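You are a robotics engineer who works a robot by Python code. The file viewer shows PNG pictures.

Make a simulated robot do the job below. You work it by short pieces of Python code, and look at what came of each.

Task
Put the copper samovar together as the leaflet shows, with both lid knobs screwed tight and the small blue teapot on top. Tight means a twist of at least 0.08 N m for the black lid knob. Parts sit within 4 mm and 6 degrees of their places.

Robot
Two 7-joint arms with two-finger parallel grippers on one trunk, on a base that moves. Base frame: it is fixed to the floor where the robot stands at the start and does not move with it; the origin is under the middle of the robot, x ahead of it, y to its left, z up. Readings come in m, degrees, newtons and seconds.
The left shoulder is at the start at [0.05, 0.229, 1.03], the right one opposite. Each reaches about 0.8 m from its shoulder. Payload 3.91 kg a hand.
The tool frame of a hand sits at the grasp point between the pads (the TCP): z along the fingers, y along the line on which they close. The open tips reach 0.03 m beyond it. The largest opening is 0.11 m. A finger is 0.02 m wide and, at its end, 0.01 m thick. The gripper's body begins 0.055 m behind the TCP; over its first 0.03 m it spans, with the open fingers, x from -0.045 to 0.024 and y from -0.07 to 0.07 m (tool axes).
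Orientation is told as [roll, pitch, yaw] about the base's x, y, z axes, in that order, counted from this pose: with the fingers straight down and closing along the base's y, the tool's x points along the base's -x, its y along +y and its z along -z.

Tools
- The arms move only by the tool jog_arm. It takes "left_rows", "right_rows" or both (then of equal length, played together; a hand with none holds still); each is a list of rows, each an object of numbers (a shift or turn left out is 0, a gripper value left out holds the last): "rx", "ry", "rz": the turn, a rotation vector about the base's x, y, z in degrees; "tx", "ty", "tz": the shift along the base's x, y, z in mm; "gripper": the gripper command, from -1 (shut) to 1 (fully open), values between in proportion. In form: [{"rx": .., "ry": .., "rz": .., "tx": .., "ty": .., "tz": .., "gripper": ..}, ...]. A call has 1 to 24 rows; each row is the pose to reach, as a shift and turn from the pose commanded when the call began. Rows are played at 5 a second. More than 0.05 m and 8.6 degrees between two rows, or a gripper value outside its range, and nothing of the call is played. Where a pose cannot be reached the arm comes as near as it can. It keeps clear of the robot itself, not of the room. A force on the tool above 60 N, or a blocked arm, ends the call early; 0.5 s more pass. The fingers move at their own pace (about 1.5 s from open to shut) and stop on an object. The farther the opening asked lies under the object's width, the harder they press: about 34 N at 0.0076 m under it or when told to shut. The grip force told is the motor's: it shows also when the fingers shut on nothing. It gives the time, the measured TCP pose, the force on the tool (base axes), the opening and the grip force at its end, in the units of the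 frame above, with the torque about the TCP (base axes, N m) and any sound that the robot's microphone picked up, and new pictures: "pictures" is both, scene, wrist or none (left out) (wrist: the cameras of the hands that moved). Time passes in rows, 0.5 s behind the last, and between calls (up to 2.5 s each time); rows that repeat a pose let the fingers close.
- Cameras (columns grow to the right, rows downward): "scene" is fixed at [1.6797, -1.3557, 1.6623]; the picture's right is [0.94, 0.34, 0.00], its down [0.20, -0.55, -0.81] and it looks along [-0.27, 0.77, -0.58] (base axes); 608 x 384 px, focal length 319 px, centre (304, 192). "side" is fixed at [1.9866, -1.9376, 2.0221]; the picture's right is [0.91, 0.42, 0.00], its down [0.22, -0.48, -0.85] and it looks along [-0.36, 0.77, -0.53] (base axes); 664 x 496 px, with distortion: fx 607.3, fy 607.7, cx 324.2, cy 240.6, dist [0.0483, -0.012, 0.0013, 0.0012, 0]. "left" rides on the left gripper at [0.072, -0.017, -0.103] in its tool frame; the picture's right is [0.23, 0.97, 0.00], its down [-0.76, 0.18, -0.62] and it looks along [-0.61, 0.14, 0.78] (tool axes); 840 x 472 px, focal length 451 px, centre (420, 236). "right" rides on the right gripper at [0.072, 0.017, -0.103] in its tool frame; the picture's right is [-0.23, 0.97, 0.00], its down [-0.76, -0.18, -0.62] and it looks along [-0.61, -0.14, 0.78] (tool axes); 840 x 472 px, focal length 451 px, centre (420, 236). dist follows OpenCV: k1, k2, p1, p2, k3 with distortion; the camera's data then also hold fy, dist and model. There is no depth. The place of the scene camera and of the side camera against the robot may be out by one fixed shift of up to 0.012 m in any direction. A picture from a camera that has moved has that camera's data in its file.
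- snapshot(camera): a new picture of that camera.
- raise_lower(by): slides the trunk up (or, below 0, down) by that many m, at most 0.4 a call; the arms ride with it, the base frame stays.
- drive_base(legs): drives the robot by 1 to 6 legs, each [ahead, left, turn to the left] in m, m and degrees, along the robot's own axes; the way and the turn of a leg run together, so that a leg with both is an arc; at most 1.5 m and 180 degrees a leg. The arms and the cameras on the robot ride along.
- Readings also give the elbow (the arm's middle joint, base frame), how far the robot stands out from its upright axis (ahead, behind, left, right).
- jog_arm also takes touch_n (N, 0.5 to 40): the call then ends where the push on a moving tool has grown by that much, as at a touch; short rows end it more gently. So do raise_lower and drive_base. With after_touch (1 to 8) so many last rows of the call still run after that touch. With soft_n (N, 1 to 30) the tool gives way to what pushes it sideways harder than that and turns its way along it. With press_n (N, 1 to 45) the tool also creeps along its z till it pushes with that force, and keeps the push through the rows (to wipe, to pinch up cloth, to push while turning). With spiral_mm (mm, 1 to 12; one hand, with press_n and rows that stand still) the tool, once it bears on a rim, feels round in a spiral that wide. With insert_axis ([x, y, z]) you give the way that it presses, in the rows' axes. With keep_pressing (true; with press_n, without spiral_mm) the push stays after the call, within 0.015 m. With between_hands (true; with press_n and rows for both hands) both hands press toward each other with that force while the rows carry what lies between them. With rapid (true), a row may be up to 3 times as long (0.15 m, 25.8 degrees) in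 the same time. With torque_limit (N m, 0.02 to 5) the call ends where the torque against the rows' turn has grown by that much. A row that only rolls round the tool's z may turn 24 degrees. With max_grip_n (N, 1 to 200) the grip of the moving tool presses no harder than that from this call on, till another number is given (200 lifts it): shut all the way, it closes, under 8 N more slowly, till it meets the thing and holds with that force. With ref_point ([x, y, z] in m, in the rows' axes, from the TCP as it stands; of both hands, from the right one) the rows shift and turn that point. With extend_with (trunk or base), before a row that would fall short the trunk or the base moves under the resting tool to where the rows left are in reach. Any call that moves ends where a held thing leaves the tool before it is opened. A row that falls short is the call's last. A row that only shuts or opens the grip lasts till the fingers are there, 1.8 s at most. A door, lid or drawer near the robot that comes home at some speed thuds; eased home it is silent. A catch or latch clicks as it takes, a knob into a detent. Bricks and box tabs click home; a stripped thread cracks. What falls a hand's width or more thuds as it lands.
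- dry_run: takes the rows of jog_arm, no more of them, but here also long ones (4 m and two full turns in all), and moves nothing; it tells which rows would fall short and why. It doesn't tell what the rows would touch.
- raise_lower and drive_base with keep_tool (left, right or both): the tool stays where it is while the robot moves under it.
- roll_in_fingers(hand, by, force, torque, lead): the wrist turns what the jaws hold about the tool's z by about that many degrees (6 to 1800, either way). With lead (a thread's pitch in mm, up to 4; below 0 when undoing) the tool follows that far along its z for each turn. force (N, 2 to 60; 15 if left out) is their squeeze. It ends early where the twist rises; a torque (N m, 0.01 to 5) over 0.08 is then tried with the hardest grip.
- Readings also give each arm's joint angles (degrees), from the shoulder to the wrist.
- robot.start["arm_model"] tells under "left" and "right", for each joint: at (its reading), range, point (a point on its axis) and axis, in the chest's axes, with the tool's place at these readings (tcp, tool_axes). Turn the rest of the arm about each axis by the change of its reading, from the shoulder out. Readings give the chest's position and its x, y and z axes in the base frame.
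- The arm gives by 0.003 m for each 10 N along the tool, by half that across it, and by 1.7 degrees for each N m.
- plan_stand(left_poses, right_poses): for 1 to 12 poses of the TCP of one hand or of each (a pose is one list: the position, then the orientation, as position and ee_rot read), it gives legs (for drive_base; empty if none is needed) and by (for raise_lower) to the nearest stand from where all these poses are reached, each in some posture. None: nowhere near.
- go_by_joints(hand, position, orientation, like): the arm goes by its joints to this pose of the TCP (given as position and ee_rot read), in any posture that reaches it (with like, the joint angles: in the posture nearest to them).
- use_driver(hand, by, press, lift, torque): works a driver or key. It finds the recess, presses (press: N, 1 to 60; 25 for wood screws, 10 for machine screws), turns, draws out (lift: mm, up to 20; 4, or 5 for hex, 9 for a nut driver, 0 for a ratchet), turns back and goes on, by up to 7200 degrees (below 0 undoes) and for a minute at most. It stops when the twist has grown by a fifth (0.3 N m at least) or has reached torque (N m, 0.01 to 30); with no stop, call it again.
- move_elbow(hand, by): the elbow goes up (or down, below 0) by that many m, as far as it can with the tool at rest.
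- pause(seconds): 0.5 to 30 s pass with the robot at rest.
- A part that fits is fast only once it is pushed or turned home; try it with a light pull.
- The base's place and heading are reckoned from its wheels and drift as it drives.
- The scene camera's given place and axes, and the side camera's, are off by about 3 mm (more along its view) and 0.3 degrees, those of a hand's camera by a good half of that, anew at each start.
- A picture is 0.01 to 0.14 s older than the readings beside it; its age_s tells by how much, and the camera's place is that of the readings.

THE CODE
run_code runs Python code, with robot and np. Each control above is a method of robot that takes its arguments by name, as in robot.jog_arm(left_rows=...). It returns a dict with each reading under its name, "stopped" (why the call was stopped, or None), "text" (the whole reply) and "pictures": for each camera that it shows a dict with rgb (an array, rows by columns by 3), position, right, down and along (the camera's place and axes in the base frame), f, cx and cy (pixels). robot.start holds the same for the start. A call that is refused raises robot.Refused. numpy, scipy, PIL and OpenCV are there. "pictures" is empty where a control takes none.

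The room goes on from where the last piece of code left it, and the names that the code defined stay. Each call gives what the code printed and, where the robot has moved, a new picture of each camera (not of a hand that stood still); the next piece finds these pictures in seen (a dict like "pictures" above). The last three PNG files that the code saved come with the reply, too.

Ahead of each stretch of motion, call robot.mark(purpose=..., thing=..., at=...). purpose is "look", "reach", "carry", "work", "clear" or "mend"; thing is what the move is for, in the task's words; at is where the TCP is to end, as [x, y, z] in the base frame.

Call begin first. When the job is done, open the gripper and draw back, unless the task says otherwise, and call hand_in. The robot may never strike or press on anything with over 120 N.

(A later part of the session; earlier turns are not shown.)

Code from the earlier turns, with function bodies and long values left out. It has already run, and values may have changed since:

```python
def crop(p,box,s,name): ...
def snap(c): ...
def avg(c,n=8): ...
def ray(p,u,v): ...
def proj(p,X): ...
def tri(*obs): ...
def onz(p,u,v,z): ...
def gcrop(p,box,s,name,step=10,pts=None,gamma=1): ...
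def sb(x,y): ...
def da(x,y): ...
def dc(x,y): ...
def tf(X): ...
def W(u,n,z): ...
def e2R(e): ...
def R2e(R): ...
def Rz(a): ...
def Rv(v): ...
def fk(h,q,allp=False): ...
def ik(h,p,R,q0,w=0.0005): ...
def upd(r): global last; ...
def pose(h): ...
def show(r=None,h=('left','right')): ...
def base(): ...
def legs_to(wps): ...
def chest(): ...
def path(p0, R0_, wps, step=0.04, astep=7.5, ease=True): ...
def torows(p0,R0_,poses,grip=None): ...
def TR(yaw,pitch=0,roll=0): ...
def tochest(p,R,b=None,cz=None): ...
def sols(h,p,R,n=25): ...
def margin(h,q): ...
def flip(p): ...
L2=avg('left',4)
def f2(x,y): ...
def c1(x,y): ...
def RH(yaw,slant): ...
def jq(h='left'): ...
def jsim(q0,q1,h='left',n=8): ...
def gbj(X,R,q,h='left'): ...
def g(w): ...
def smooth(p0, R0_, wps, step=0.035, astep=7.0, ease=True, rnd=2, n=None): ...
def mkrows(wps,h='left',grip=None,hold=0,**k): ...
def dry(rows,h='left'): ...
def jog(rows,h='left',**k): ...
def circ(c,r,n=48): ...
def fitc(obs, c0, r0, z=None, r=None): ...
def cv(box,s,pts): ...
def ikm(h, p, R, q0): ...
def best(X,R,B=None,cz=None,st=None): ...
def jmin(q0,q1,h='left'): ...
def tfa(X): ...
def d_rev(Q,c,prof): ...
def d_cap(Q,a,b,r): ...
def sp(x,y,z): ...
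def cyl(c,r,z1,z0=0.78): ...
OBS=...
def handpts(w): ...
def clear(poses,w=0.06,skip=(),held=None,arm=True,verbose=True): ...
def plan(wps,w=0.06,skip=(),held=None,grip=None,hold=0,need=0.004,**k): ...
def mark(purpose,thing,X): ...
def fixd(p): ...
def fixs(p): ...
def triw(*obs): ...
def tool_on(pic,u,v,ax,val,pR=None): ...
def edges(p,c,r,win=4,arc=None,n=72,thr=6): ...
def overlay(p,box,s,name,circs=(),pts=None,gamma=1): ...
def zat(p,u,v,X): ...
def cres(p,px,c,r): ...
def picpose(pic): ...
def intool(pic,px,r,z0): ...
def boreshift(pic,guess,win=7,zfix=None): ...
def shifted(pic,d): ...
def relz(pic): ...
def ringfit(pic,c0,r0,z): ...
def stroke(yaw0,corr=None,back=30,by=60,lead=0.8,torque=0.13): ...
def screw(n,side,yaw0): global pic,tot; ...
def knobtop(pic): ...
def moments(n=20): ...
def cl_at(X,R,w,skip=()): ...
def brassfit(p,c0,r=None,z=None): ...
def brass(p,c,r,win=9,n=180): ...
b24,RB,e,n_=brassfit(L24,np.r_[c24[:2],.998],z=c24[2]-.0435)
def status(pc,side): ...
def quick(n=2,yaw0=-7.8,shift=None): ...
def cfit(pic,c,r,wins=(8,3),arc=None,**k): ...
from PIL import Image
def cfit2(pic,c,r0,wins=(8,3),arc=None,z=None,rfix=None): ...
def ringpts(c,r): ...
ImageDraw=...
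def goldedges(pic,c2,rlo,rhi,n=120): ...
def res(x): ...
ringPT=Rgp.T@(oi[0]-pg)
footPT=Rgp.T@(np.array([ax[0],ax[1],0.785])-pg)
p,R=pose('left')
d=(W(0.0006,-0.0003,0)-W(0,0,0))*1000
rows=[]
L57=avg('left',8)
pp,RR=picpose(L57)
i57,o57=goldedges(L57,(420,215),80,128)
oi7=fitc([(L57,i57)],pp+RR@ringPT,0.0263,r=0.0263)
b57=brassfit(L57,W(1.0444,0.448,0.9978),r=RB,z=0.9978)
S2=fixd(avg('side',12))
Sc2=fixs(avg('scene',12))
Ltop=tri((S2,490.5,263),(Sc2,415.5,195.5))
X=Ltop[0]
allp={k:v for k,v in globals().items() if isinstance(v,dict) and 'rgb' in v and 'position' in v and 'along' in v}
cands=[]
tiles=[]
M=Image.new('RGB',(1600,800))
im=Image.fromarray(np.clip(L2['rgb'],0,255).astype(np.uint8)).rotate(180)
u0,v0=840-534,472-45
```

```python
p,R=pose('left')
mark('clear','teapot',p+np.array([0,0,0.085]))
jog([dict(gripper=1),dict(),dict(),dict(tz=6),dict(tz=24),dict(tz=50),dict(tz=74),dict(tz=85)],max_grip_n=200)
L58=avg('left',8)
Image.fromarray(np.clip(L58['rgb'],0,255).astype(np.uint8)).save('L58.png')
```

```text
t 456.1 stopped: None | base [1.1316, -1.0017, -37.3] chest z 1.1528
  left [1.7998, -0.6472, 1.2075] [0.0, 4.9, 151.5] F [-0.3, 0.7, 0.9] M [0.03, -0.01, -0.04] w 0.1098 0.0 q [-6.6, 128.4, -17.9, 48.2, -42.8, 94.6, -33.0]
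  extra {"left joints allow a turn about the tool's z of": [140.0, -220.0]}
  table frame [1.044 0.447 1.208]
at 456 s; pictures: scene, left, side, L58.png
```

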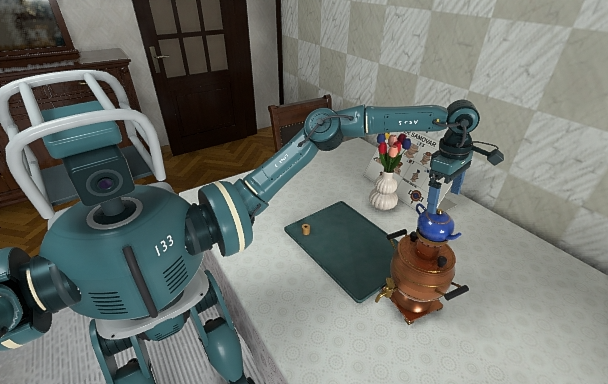

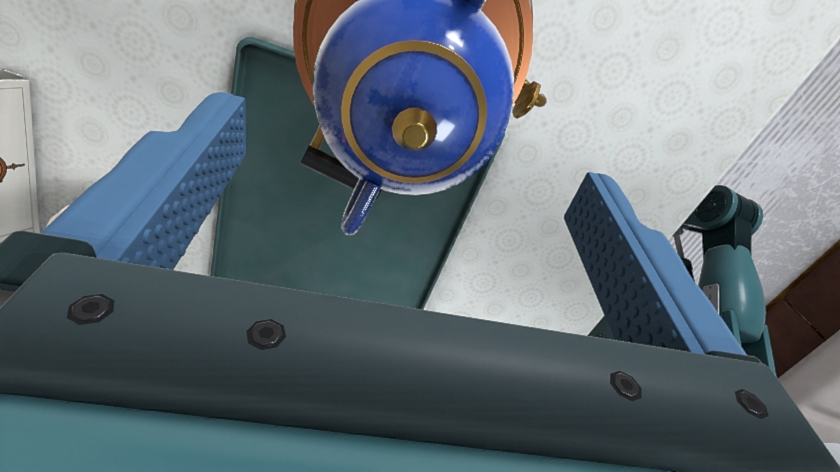

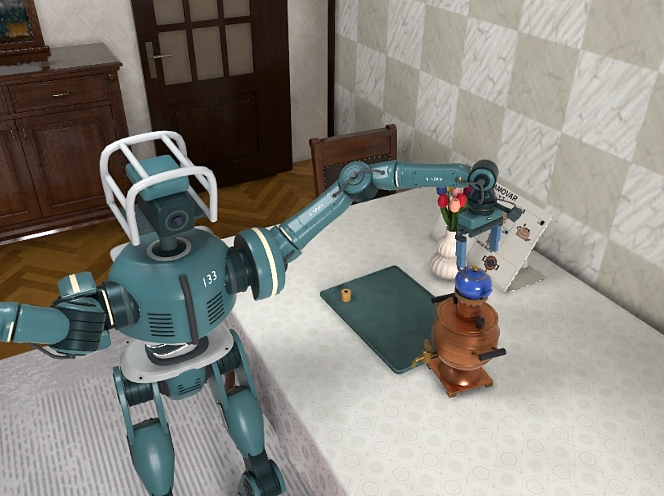

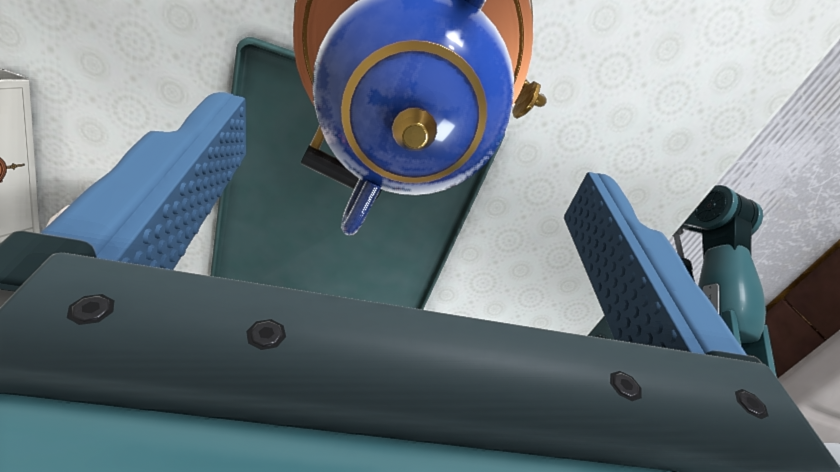

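```python
i58,o58=goldedges(L58,(414,111),54,84)
oi8=fitc([(L58,i58)],W(1.046,0.449,1.132),0.0263,r=0.0263); oo8=fitc([(L58,o58)],W(1.046,0.449,1.131),0.03,r=0.03)
print('pot ring',tfa(oi8[0]),oi8[2],tfa(oo8[0]),oo8[2])
b58=brassfit(L58,W(1.0444,0.448,0.9978),r=RB,z=0.9978); print('brass',tfa(b58[0]),b58[1:])
zr=oi8[0][2]
print('knob',tfa(onz(L58,414.3,135.5,zr+0.018)))
c2=tfa(oi8[0])[0][:2]
for dz in (-0.012,-0.007,-0.002):
    b_=tfa(onz(L58,350,229,zr+dz))[0]; a_=tfa(onz(L58,372,186,zr+dz))[0]
    print('handle heading',np.degrees(np.arctan2(*(b_[:2]-c2)[::-1]))-180,np.degrees(np.arctan2(*(b_-a_)[[1,0]]))-180)
overlay(L58,(280,0,560,245),4,'ov.png',circs=[(b58[0],RB),(oi8[0],0.0263)],gamma=0.7)
S3=fixd(avg('side',16)); gcrop(S3,(400,255,520,405),7,'b.png',step=20,gamma=0.8)
Sc3=fixs(avg('scene',16)); gcrop(Sc3,(365,195,480,330),8,'c.png',step=20,gamma=0.8)
```

```text
pot ring [[1.0445 0.4488 1.1339]] 0.14918412834040157 [[1.0446 0.4488 1.1326]] 0.173249798188404
brass [[1.0436 0.4472 0.9978]] (np.float64(0.07143473640471236), np.float64(0.09640405026036543), 17)
knob [[1.0442 0.4487 1.1519]]
handle heading -5.895657722798404 -5.146927131080616
handle heading -6.581510093502203 -5.146927131080815
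handle heading -7.337159339915331 -5.146927131080986
at 456 s; pictures: ov.png, b.png, c.png
```

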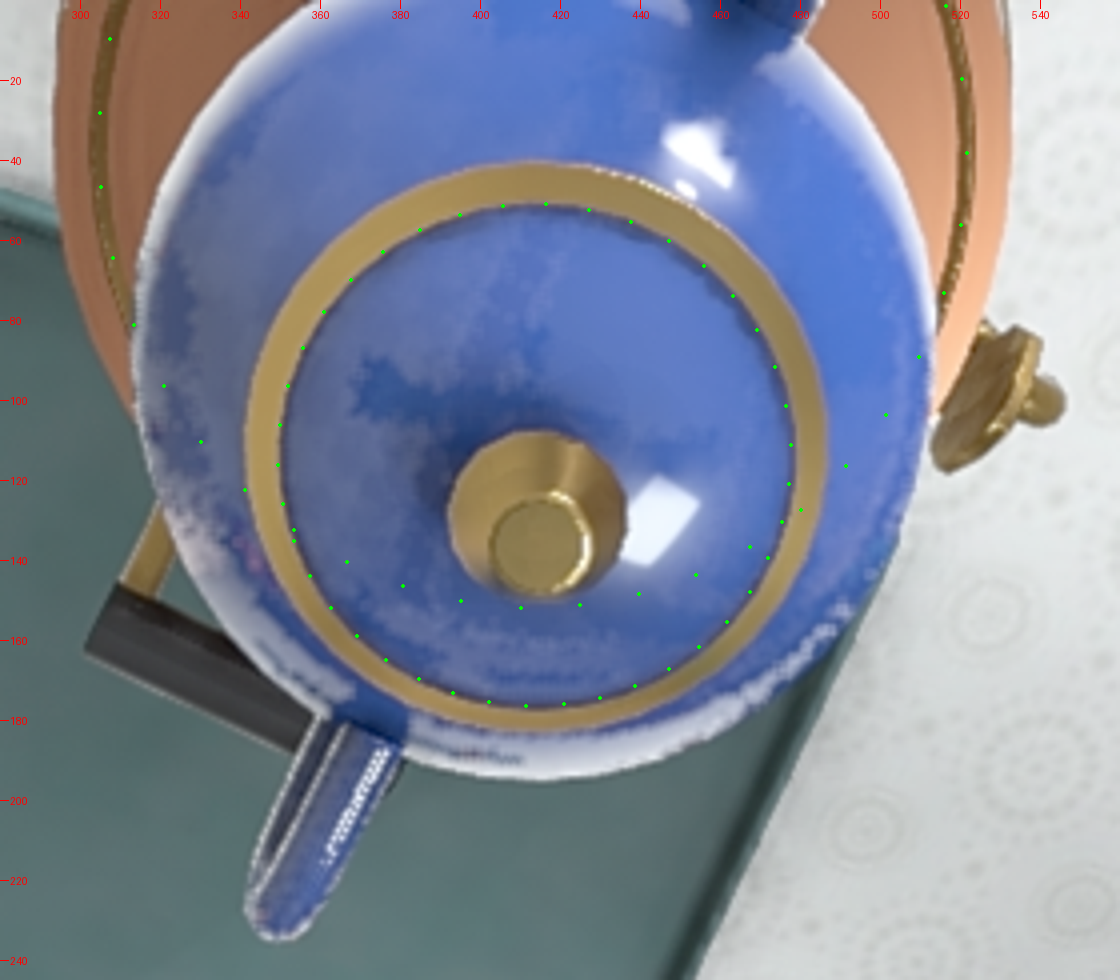

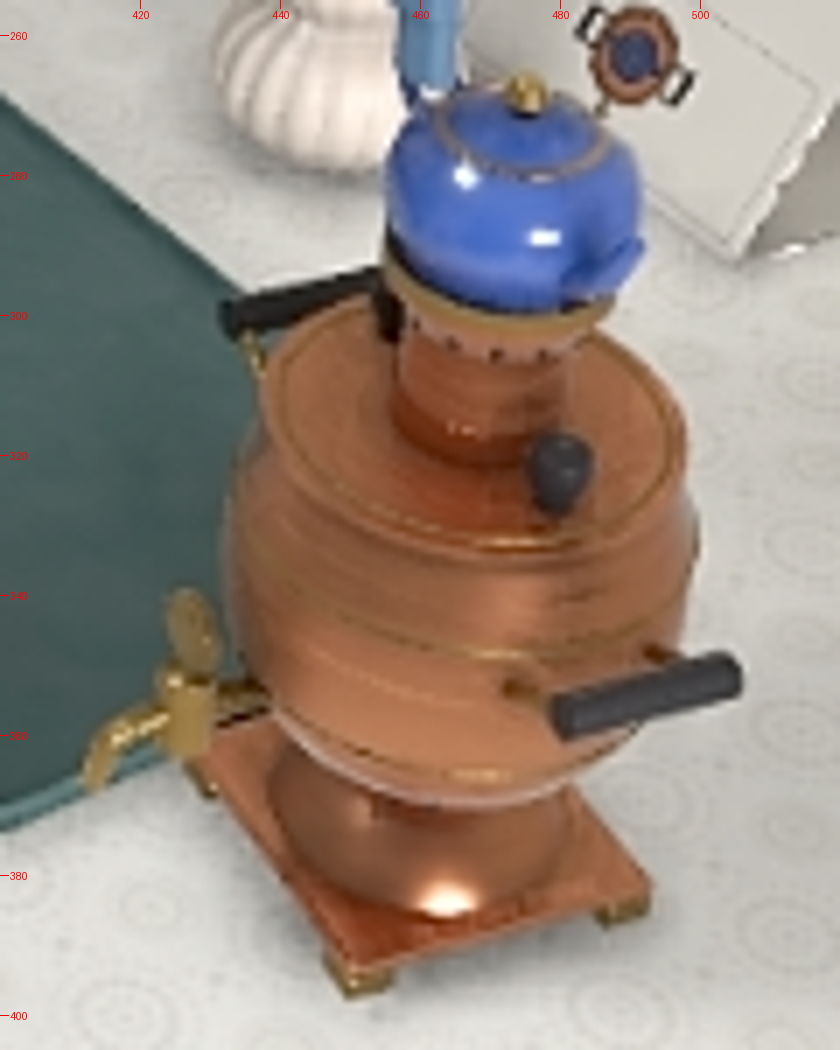

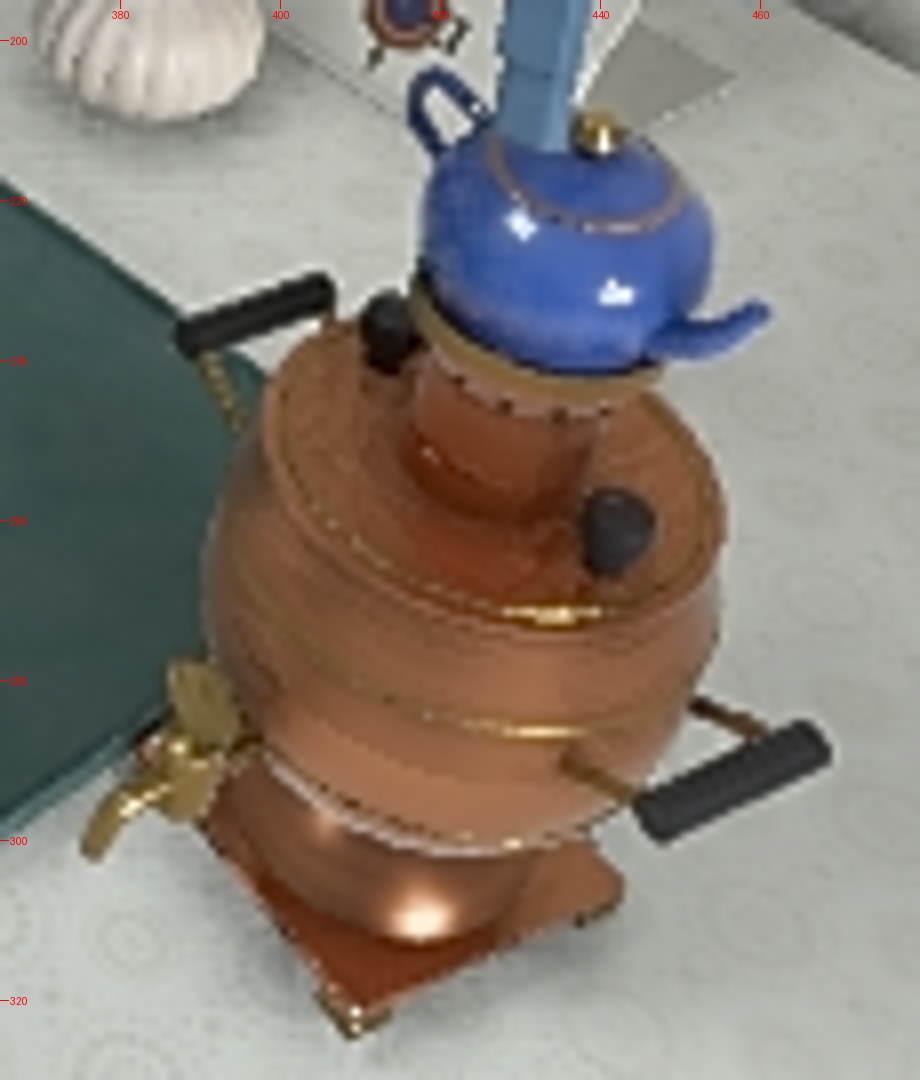

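```python
OBS['pot']=cyl(np.array([1.045,0.449]),0.08,1.153,1.07)
p,R=pose('left')
Xe=W(0.84,0.38,1.21)
wps=[(W(0.98,0.43,1.22),Rz(-6)@R),(Xe,Rz(-25)@R)]
rows=plan(wps=wps,w=0.11)
mark('clear','samovar',Xe)
jog(rows)
S3=fixd(avg('side',12)); gcrop(S3,(300,150,570,410),4,'b.png',step=40,gamma=0.9)
```

```text
clearance {'pot': (0.025, 1)} q end [ 46. 144. -49.  87. -51.  98. -56.]
9 rows: every row is in reach
t 458.4 stopped: None | base [1.1316, -1.0017, -37.3] chest z 1.1523
  left [1.5949, -0.5758, 1.2096] [0.0, 5.3, 126.4] F [-0.5, 0.4, -0.3] M [-0.02, 0.02, -0.01] w 0.1098 0.1 q [49.5, 142.3, -47.6, 87.6, -54.4, 101.0, -54.3]
  extra {"left joints allow a turn about the tool's z of": [120.0, -230.0]}
  table frame [0.838 0.379 1.21 ]
at 458 s; pictures: scene, left, side, b.png
```

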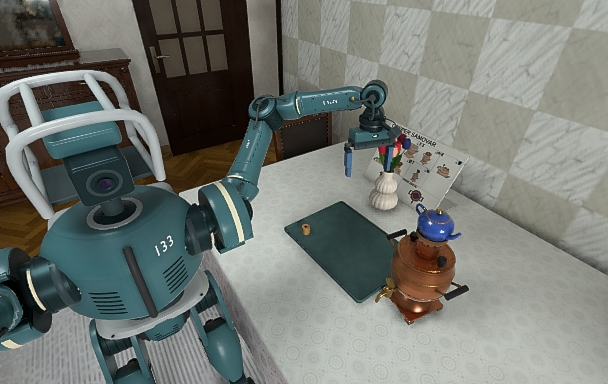

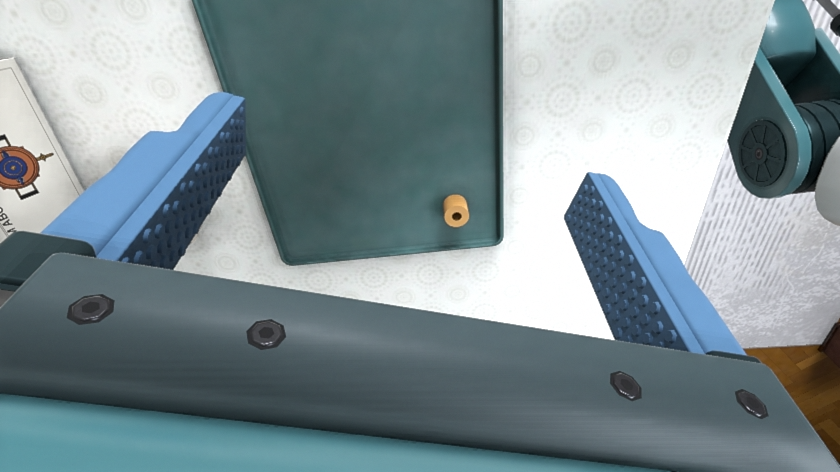

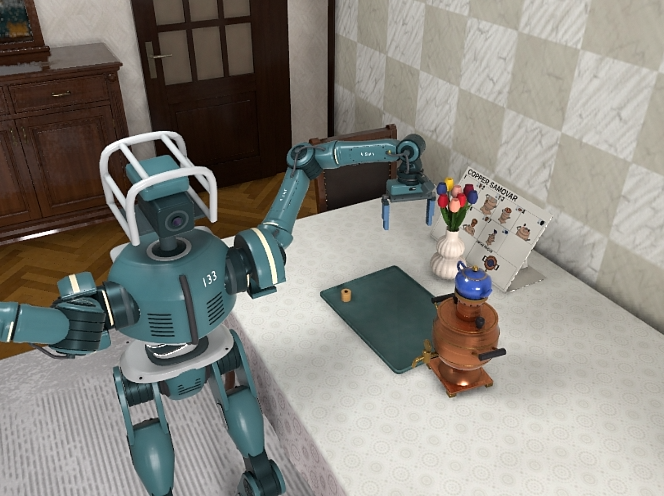

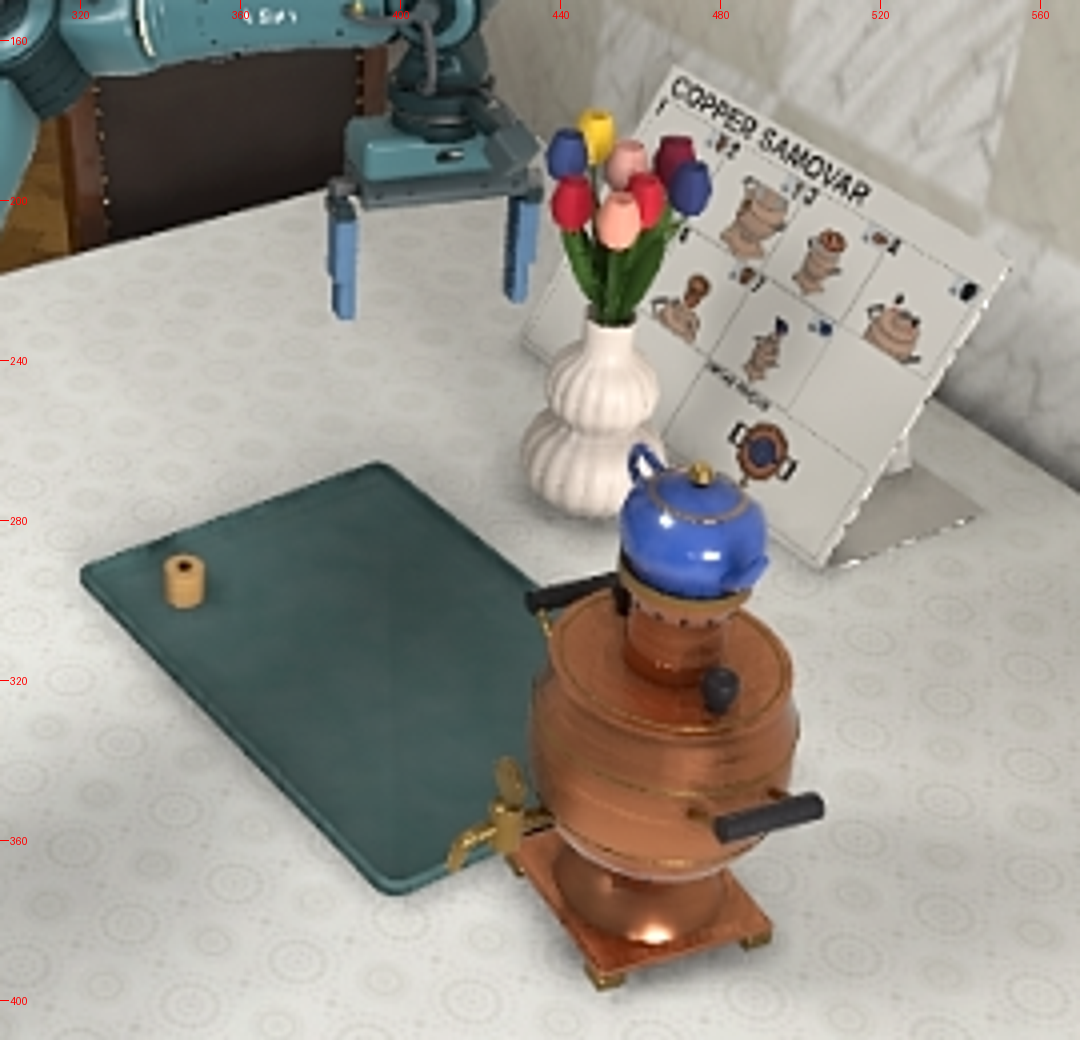

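Request:
hand_in()

```text
Handed in.
```

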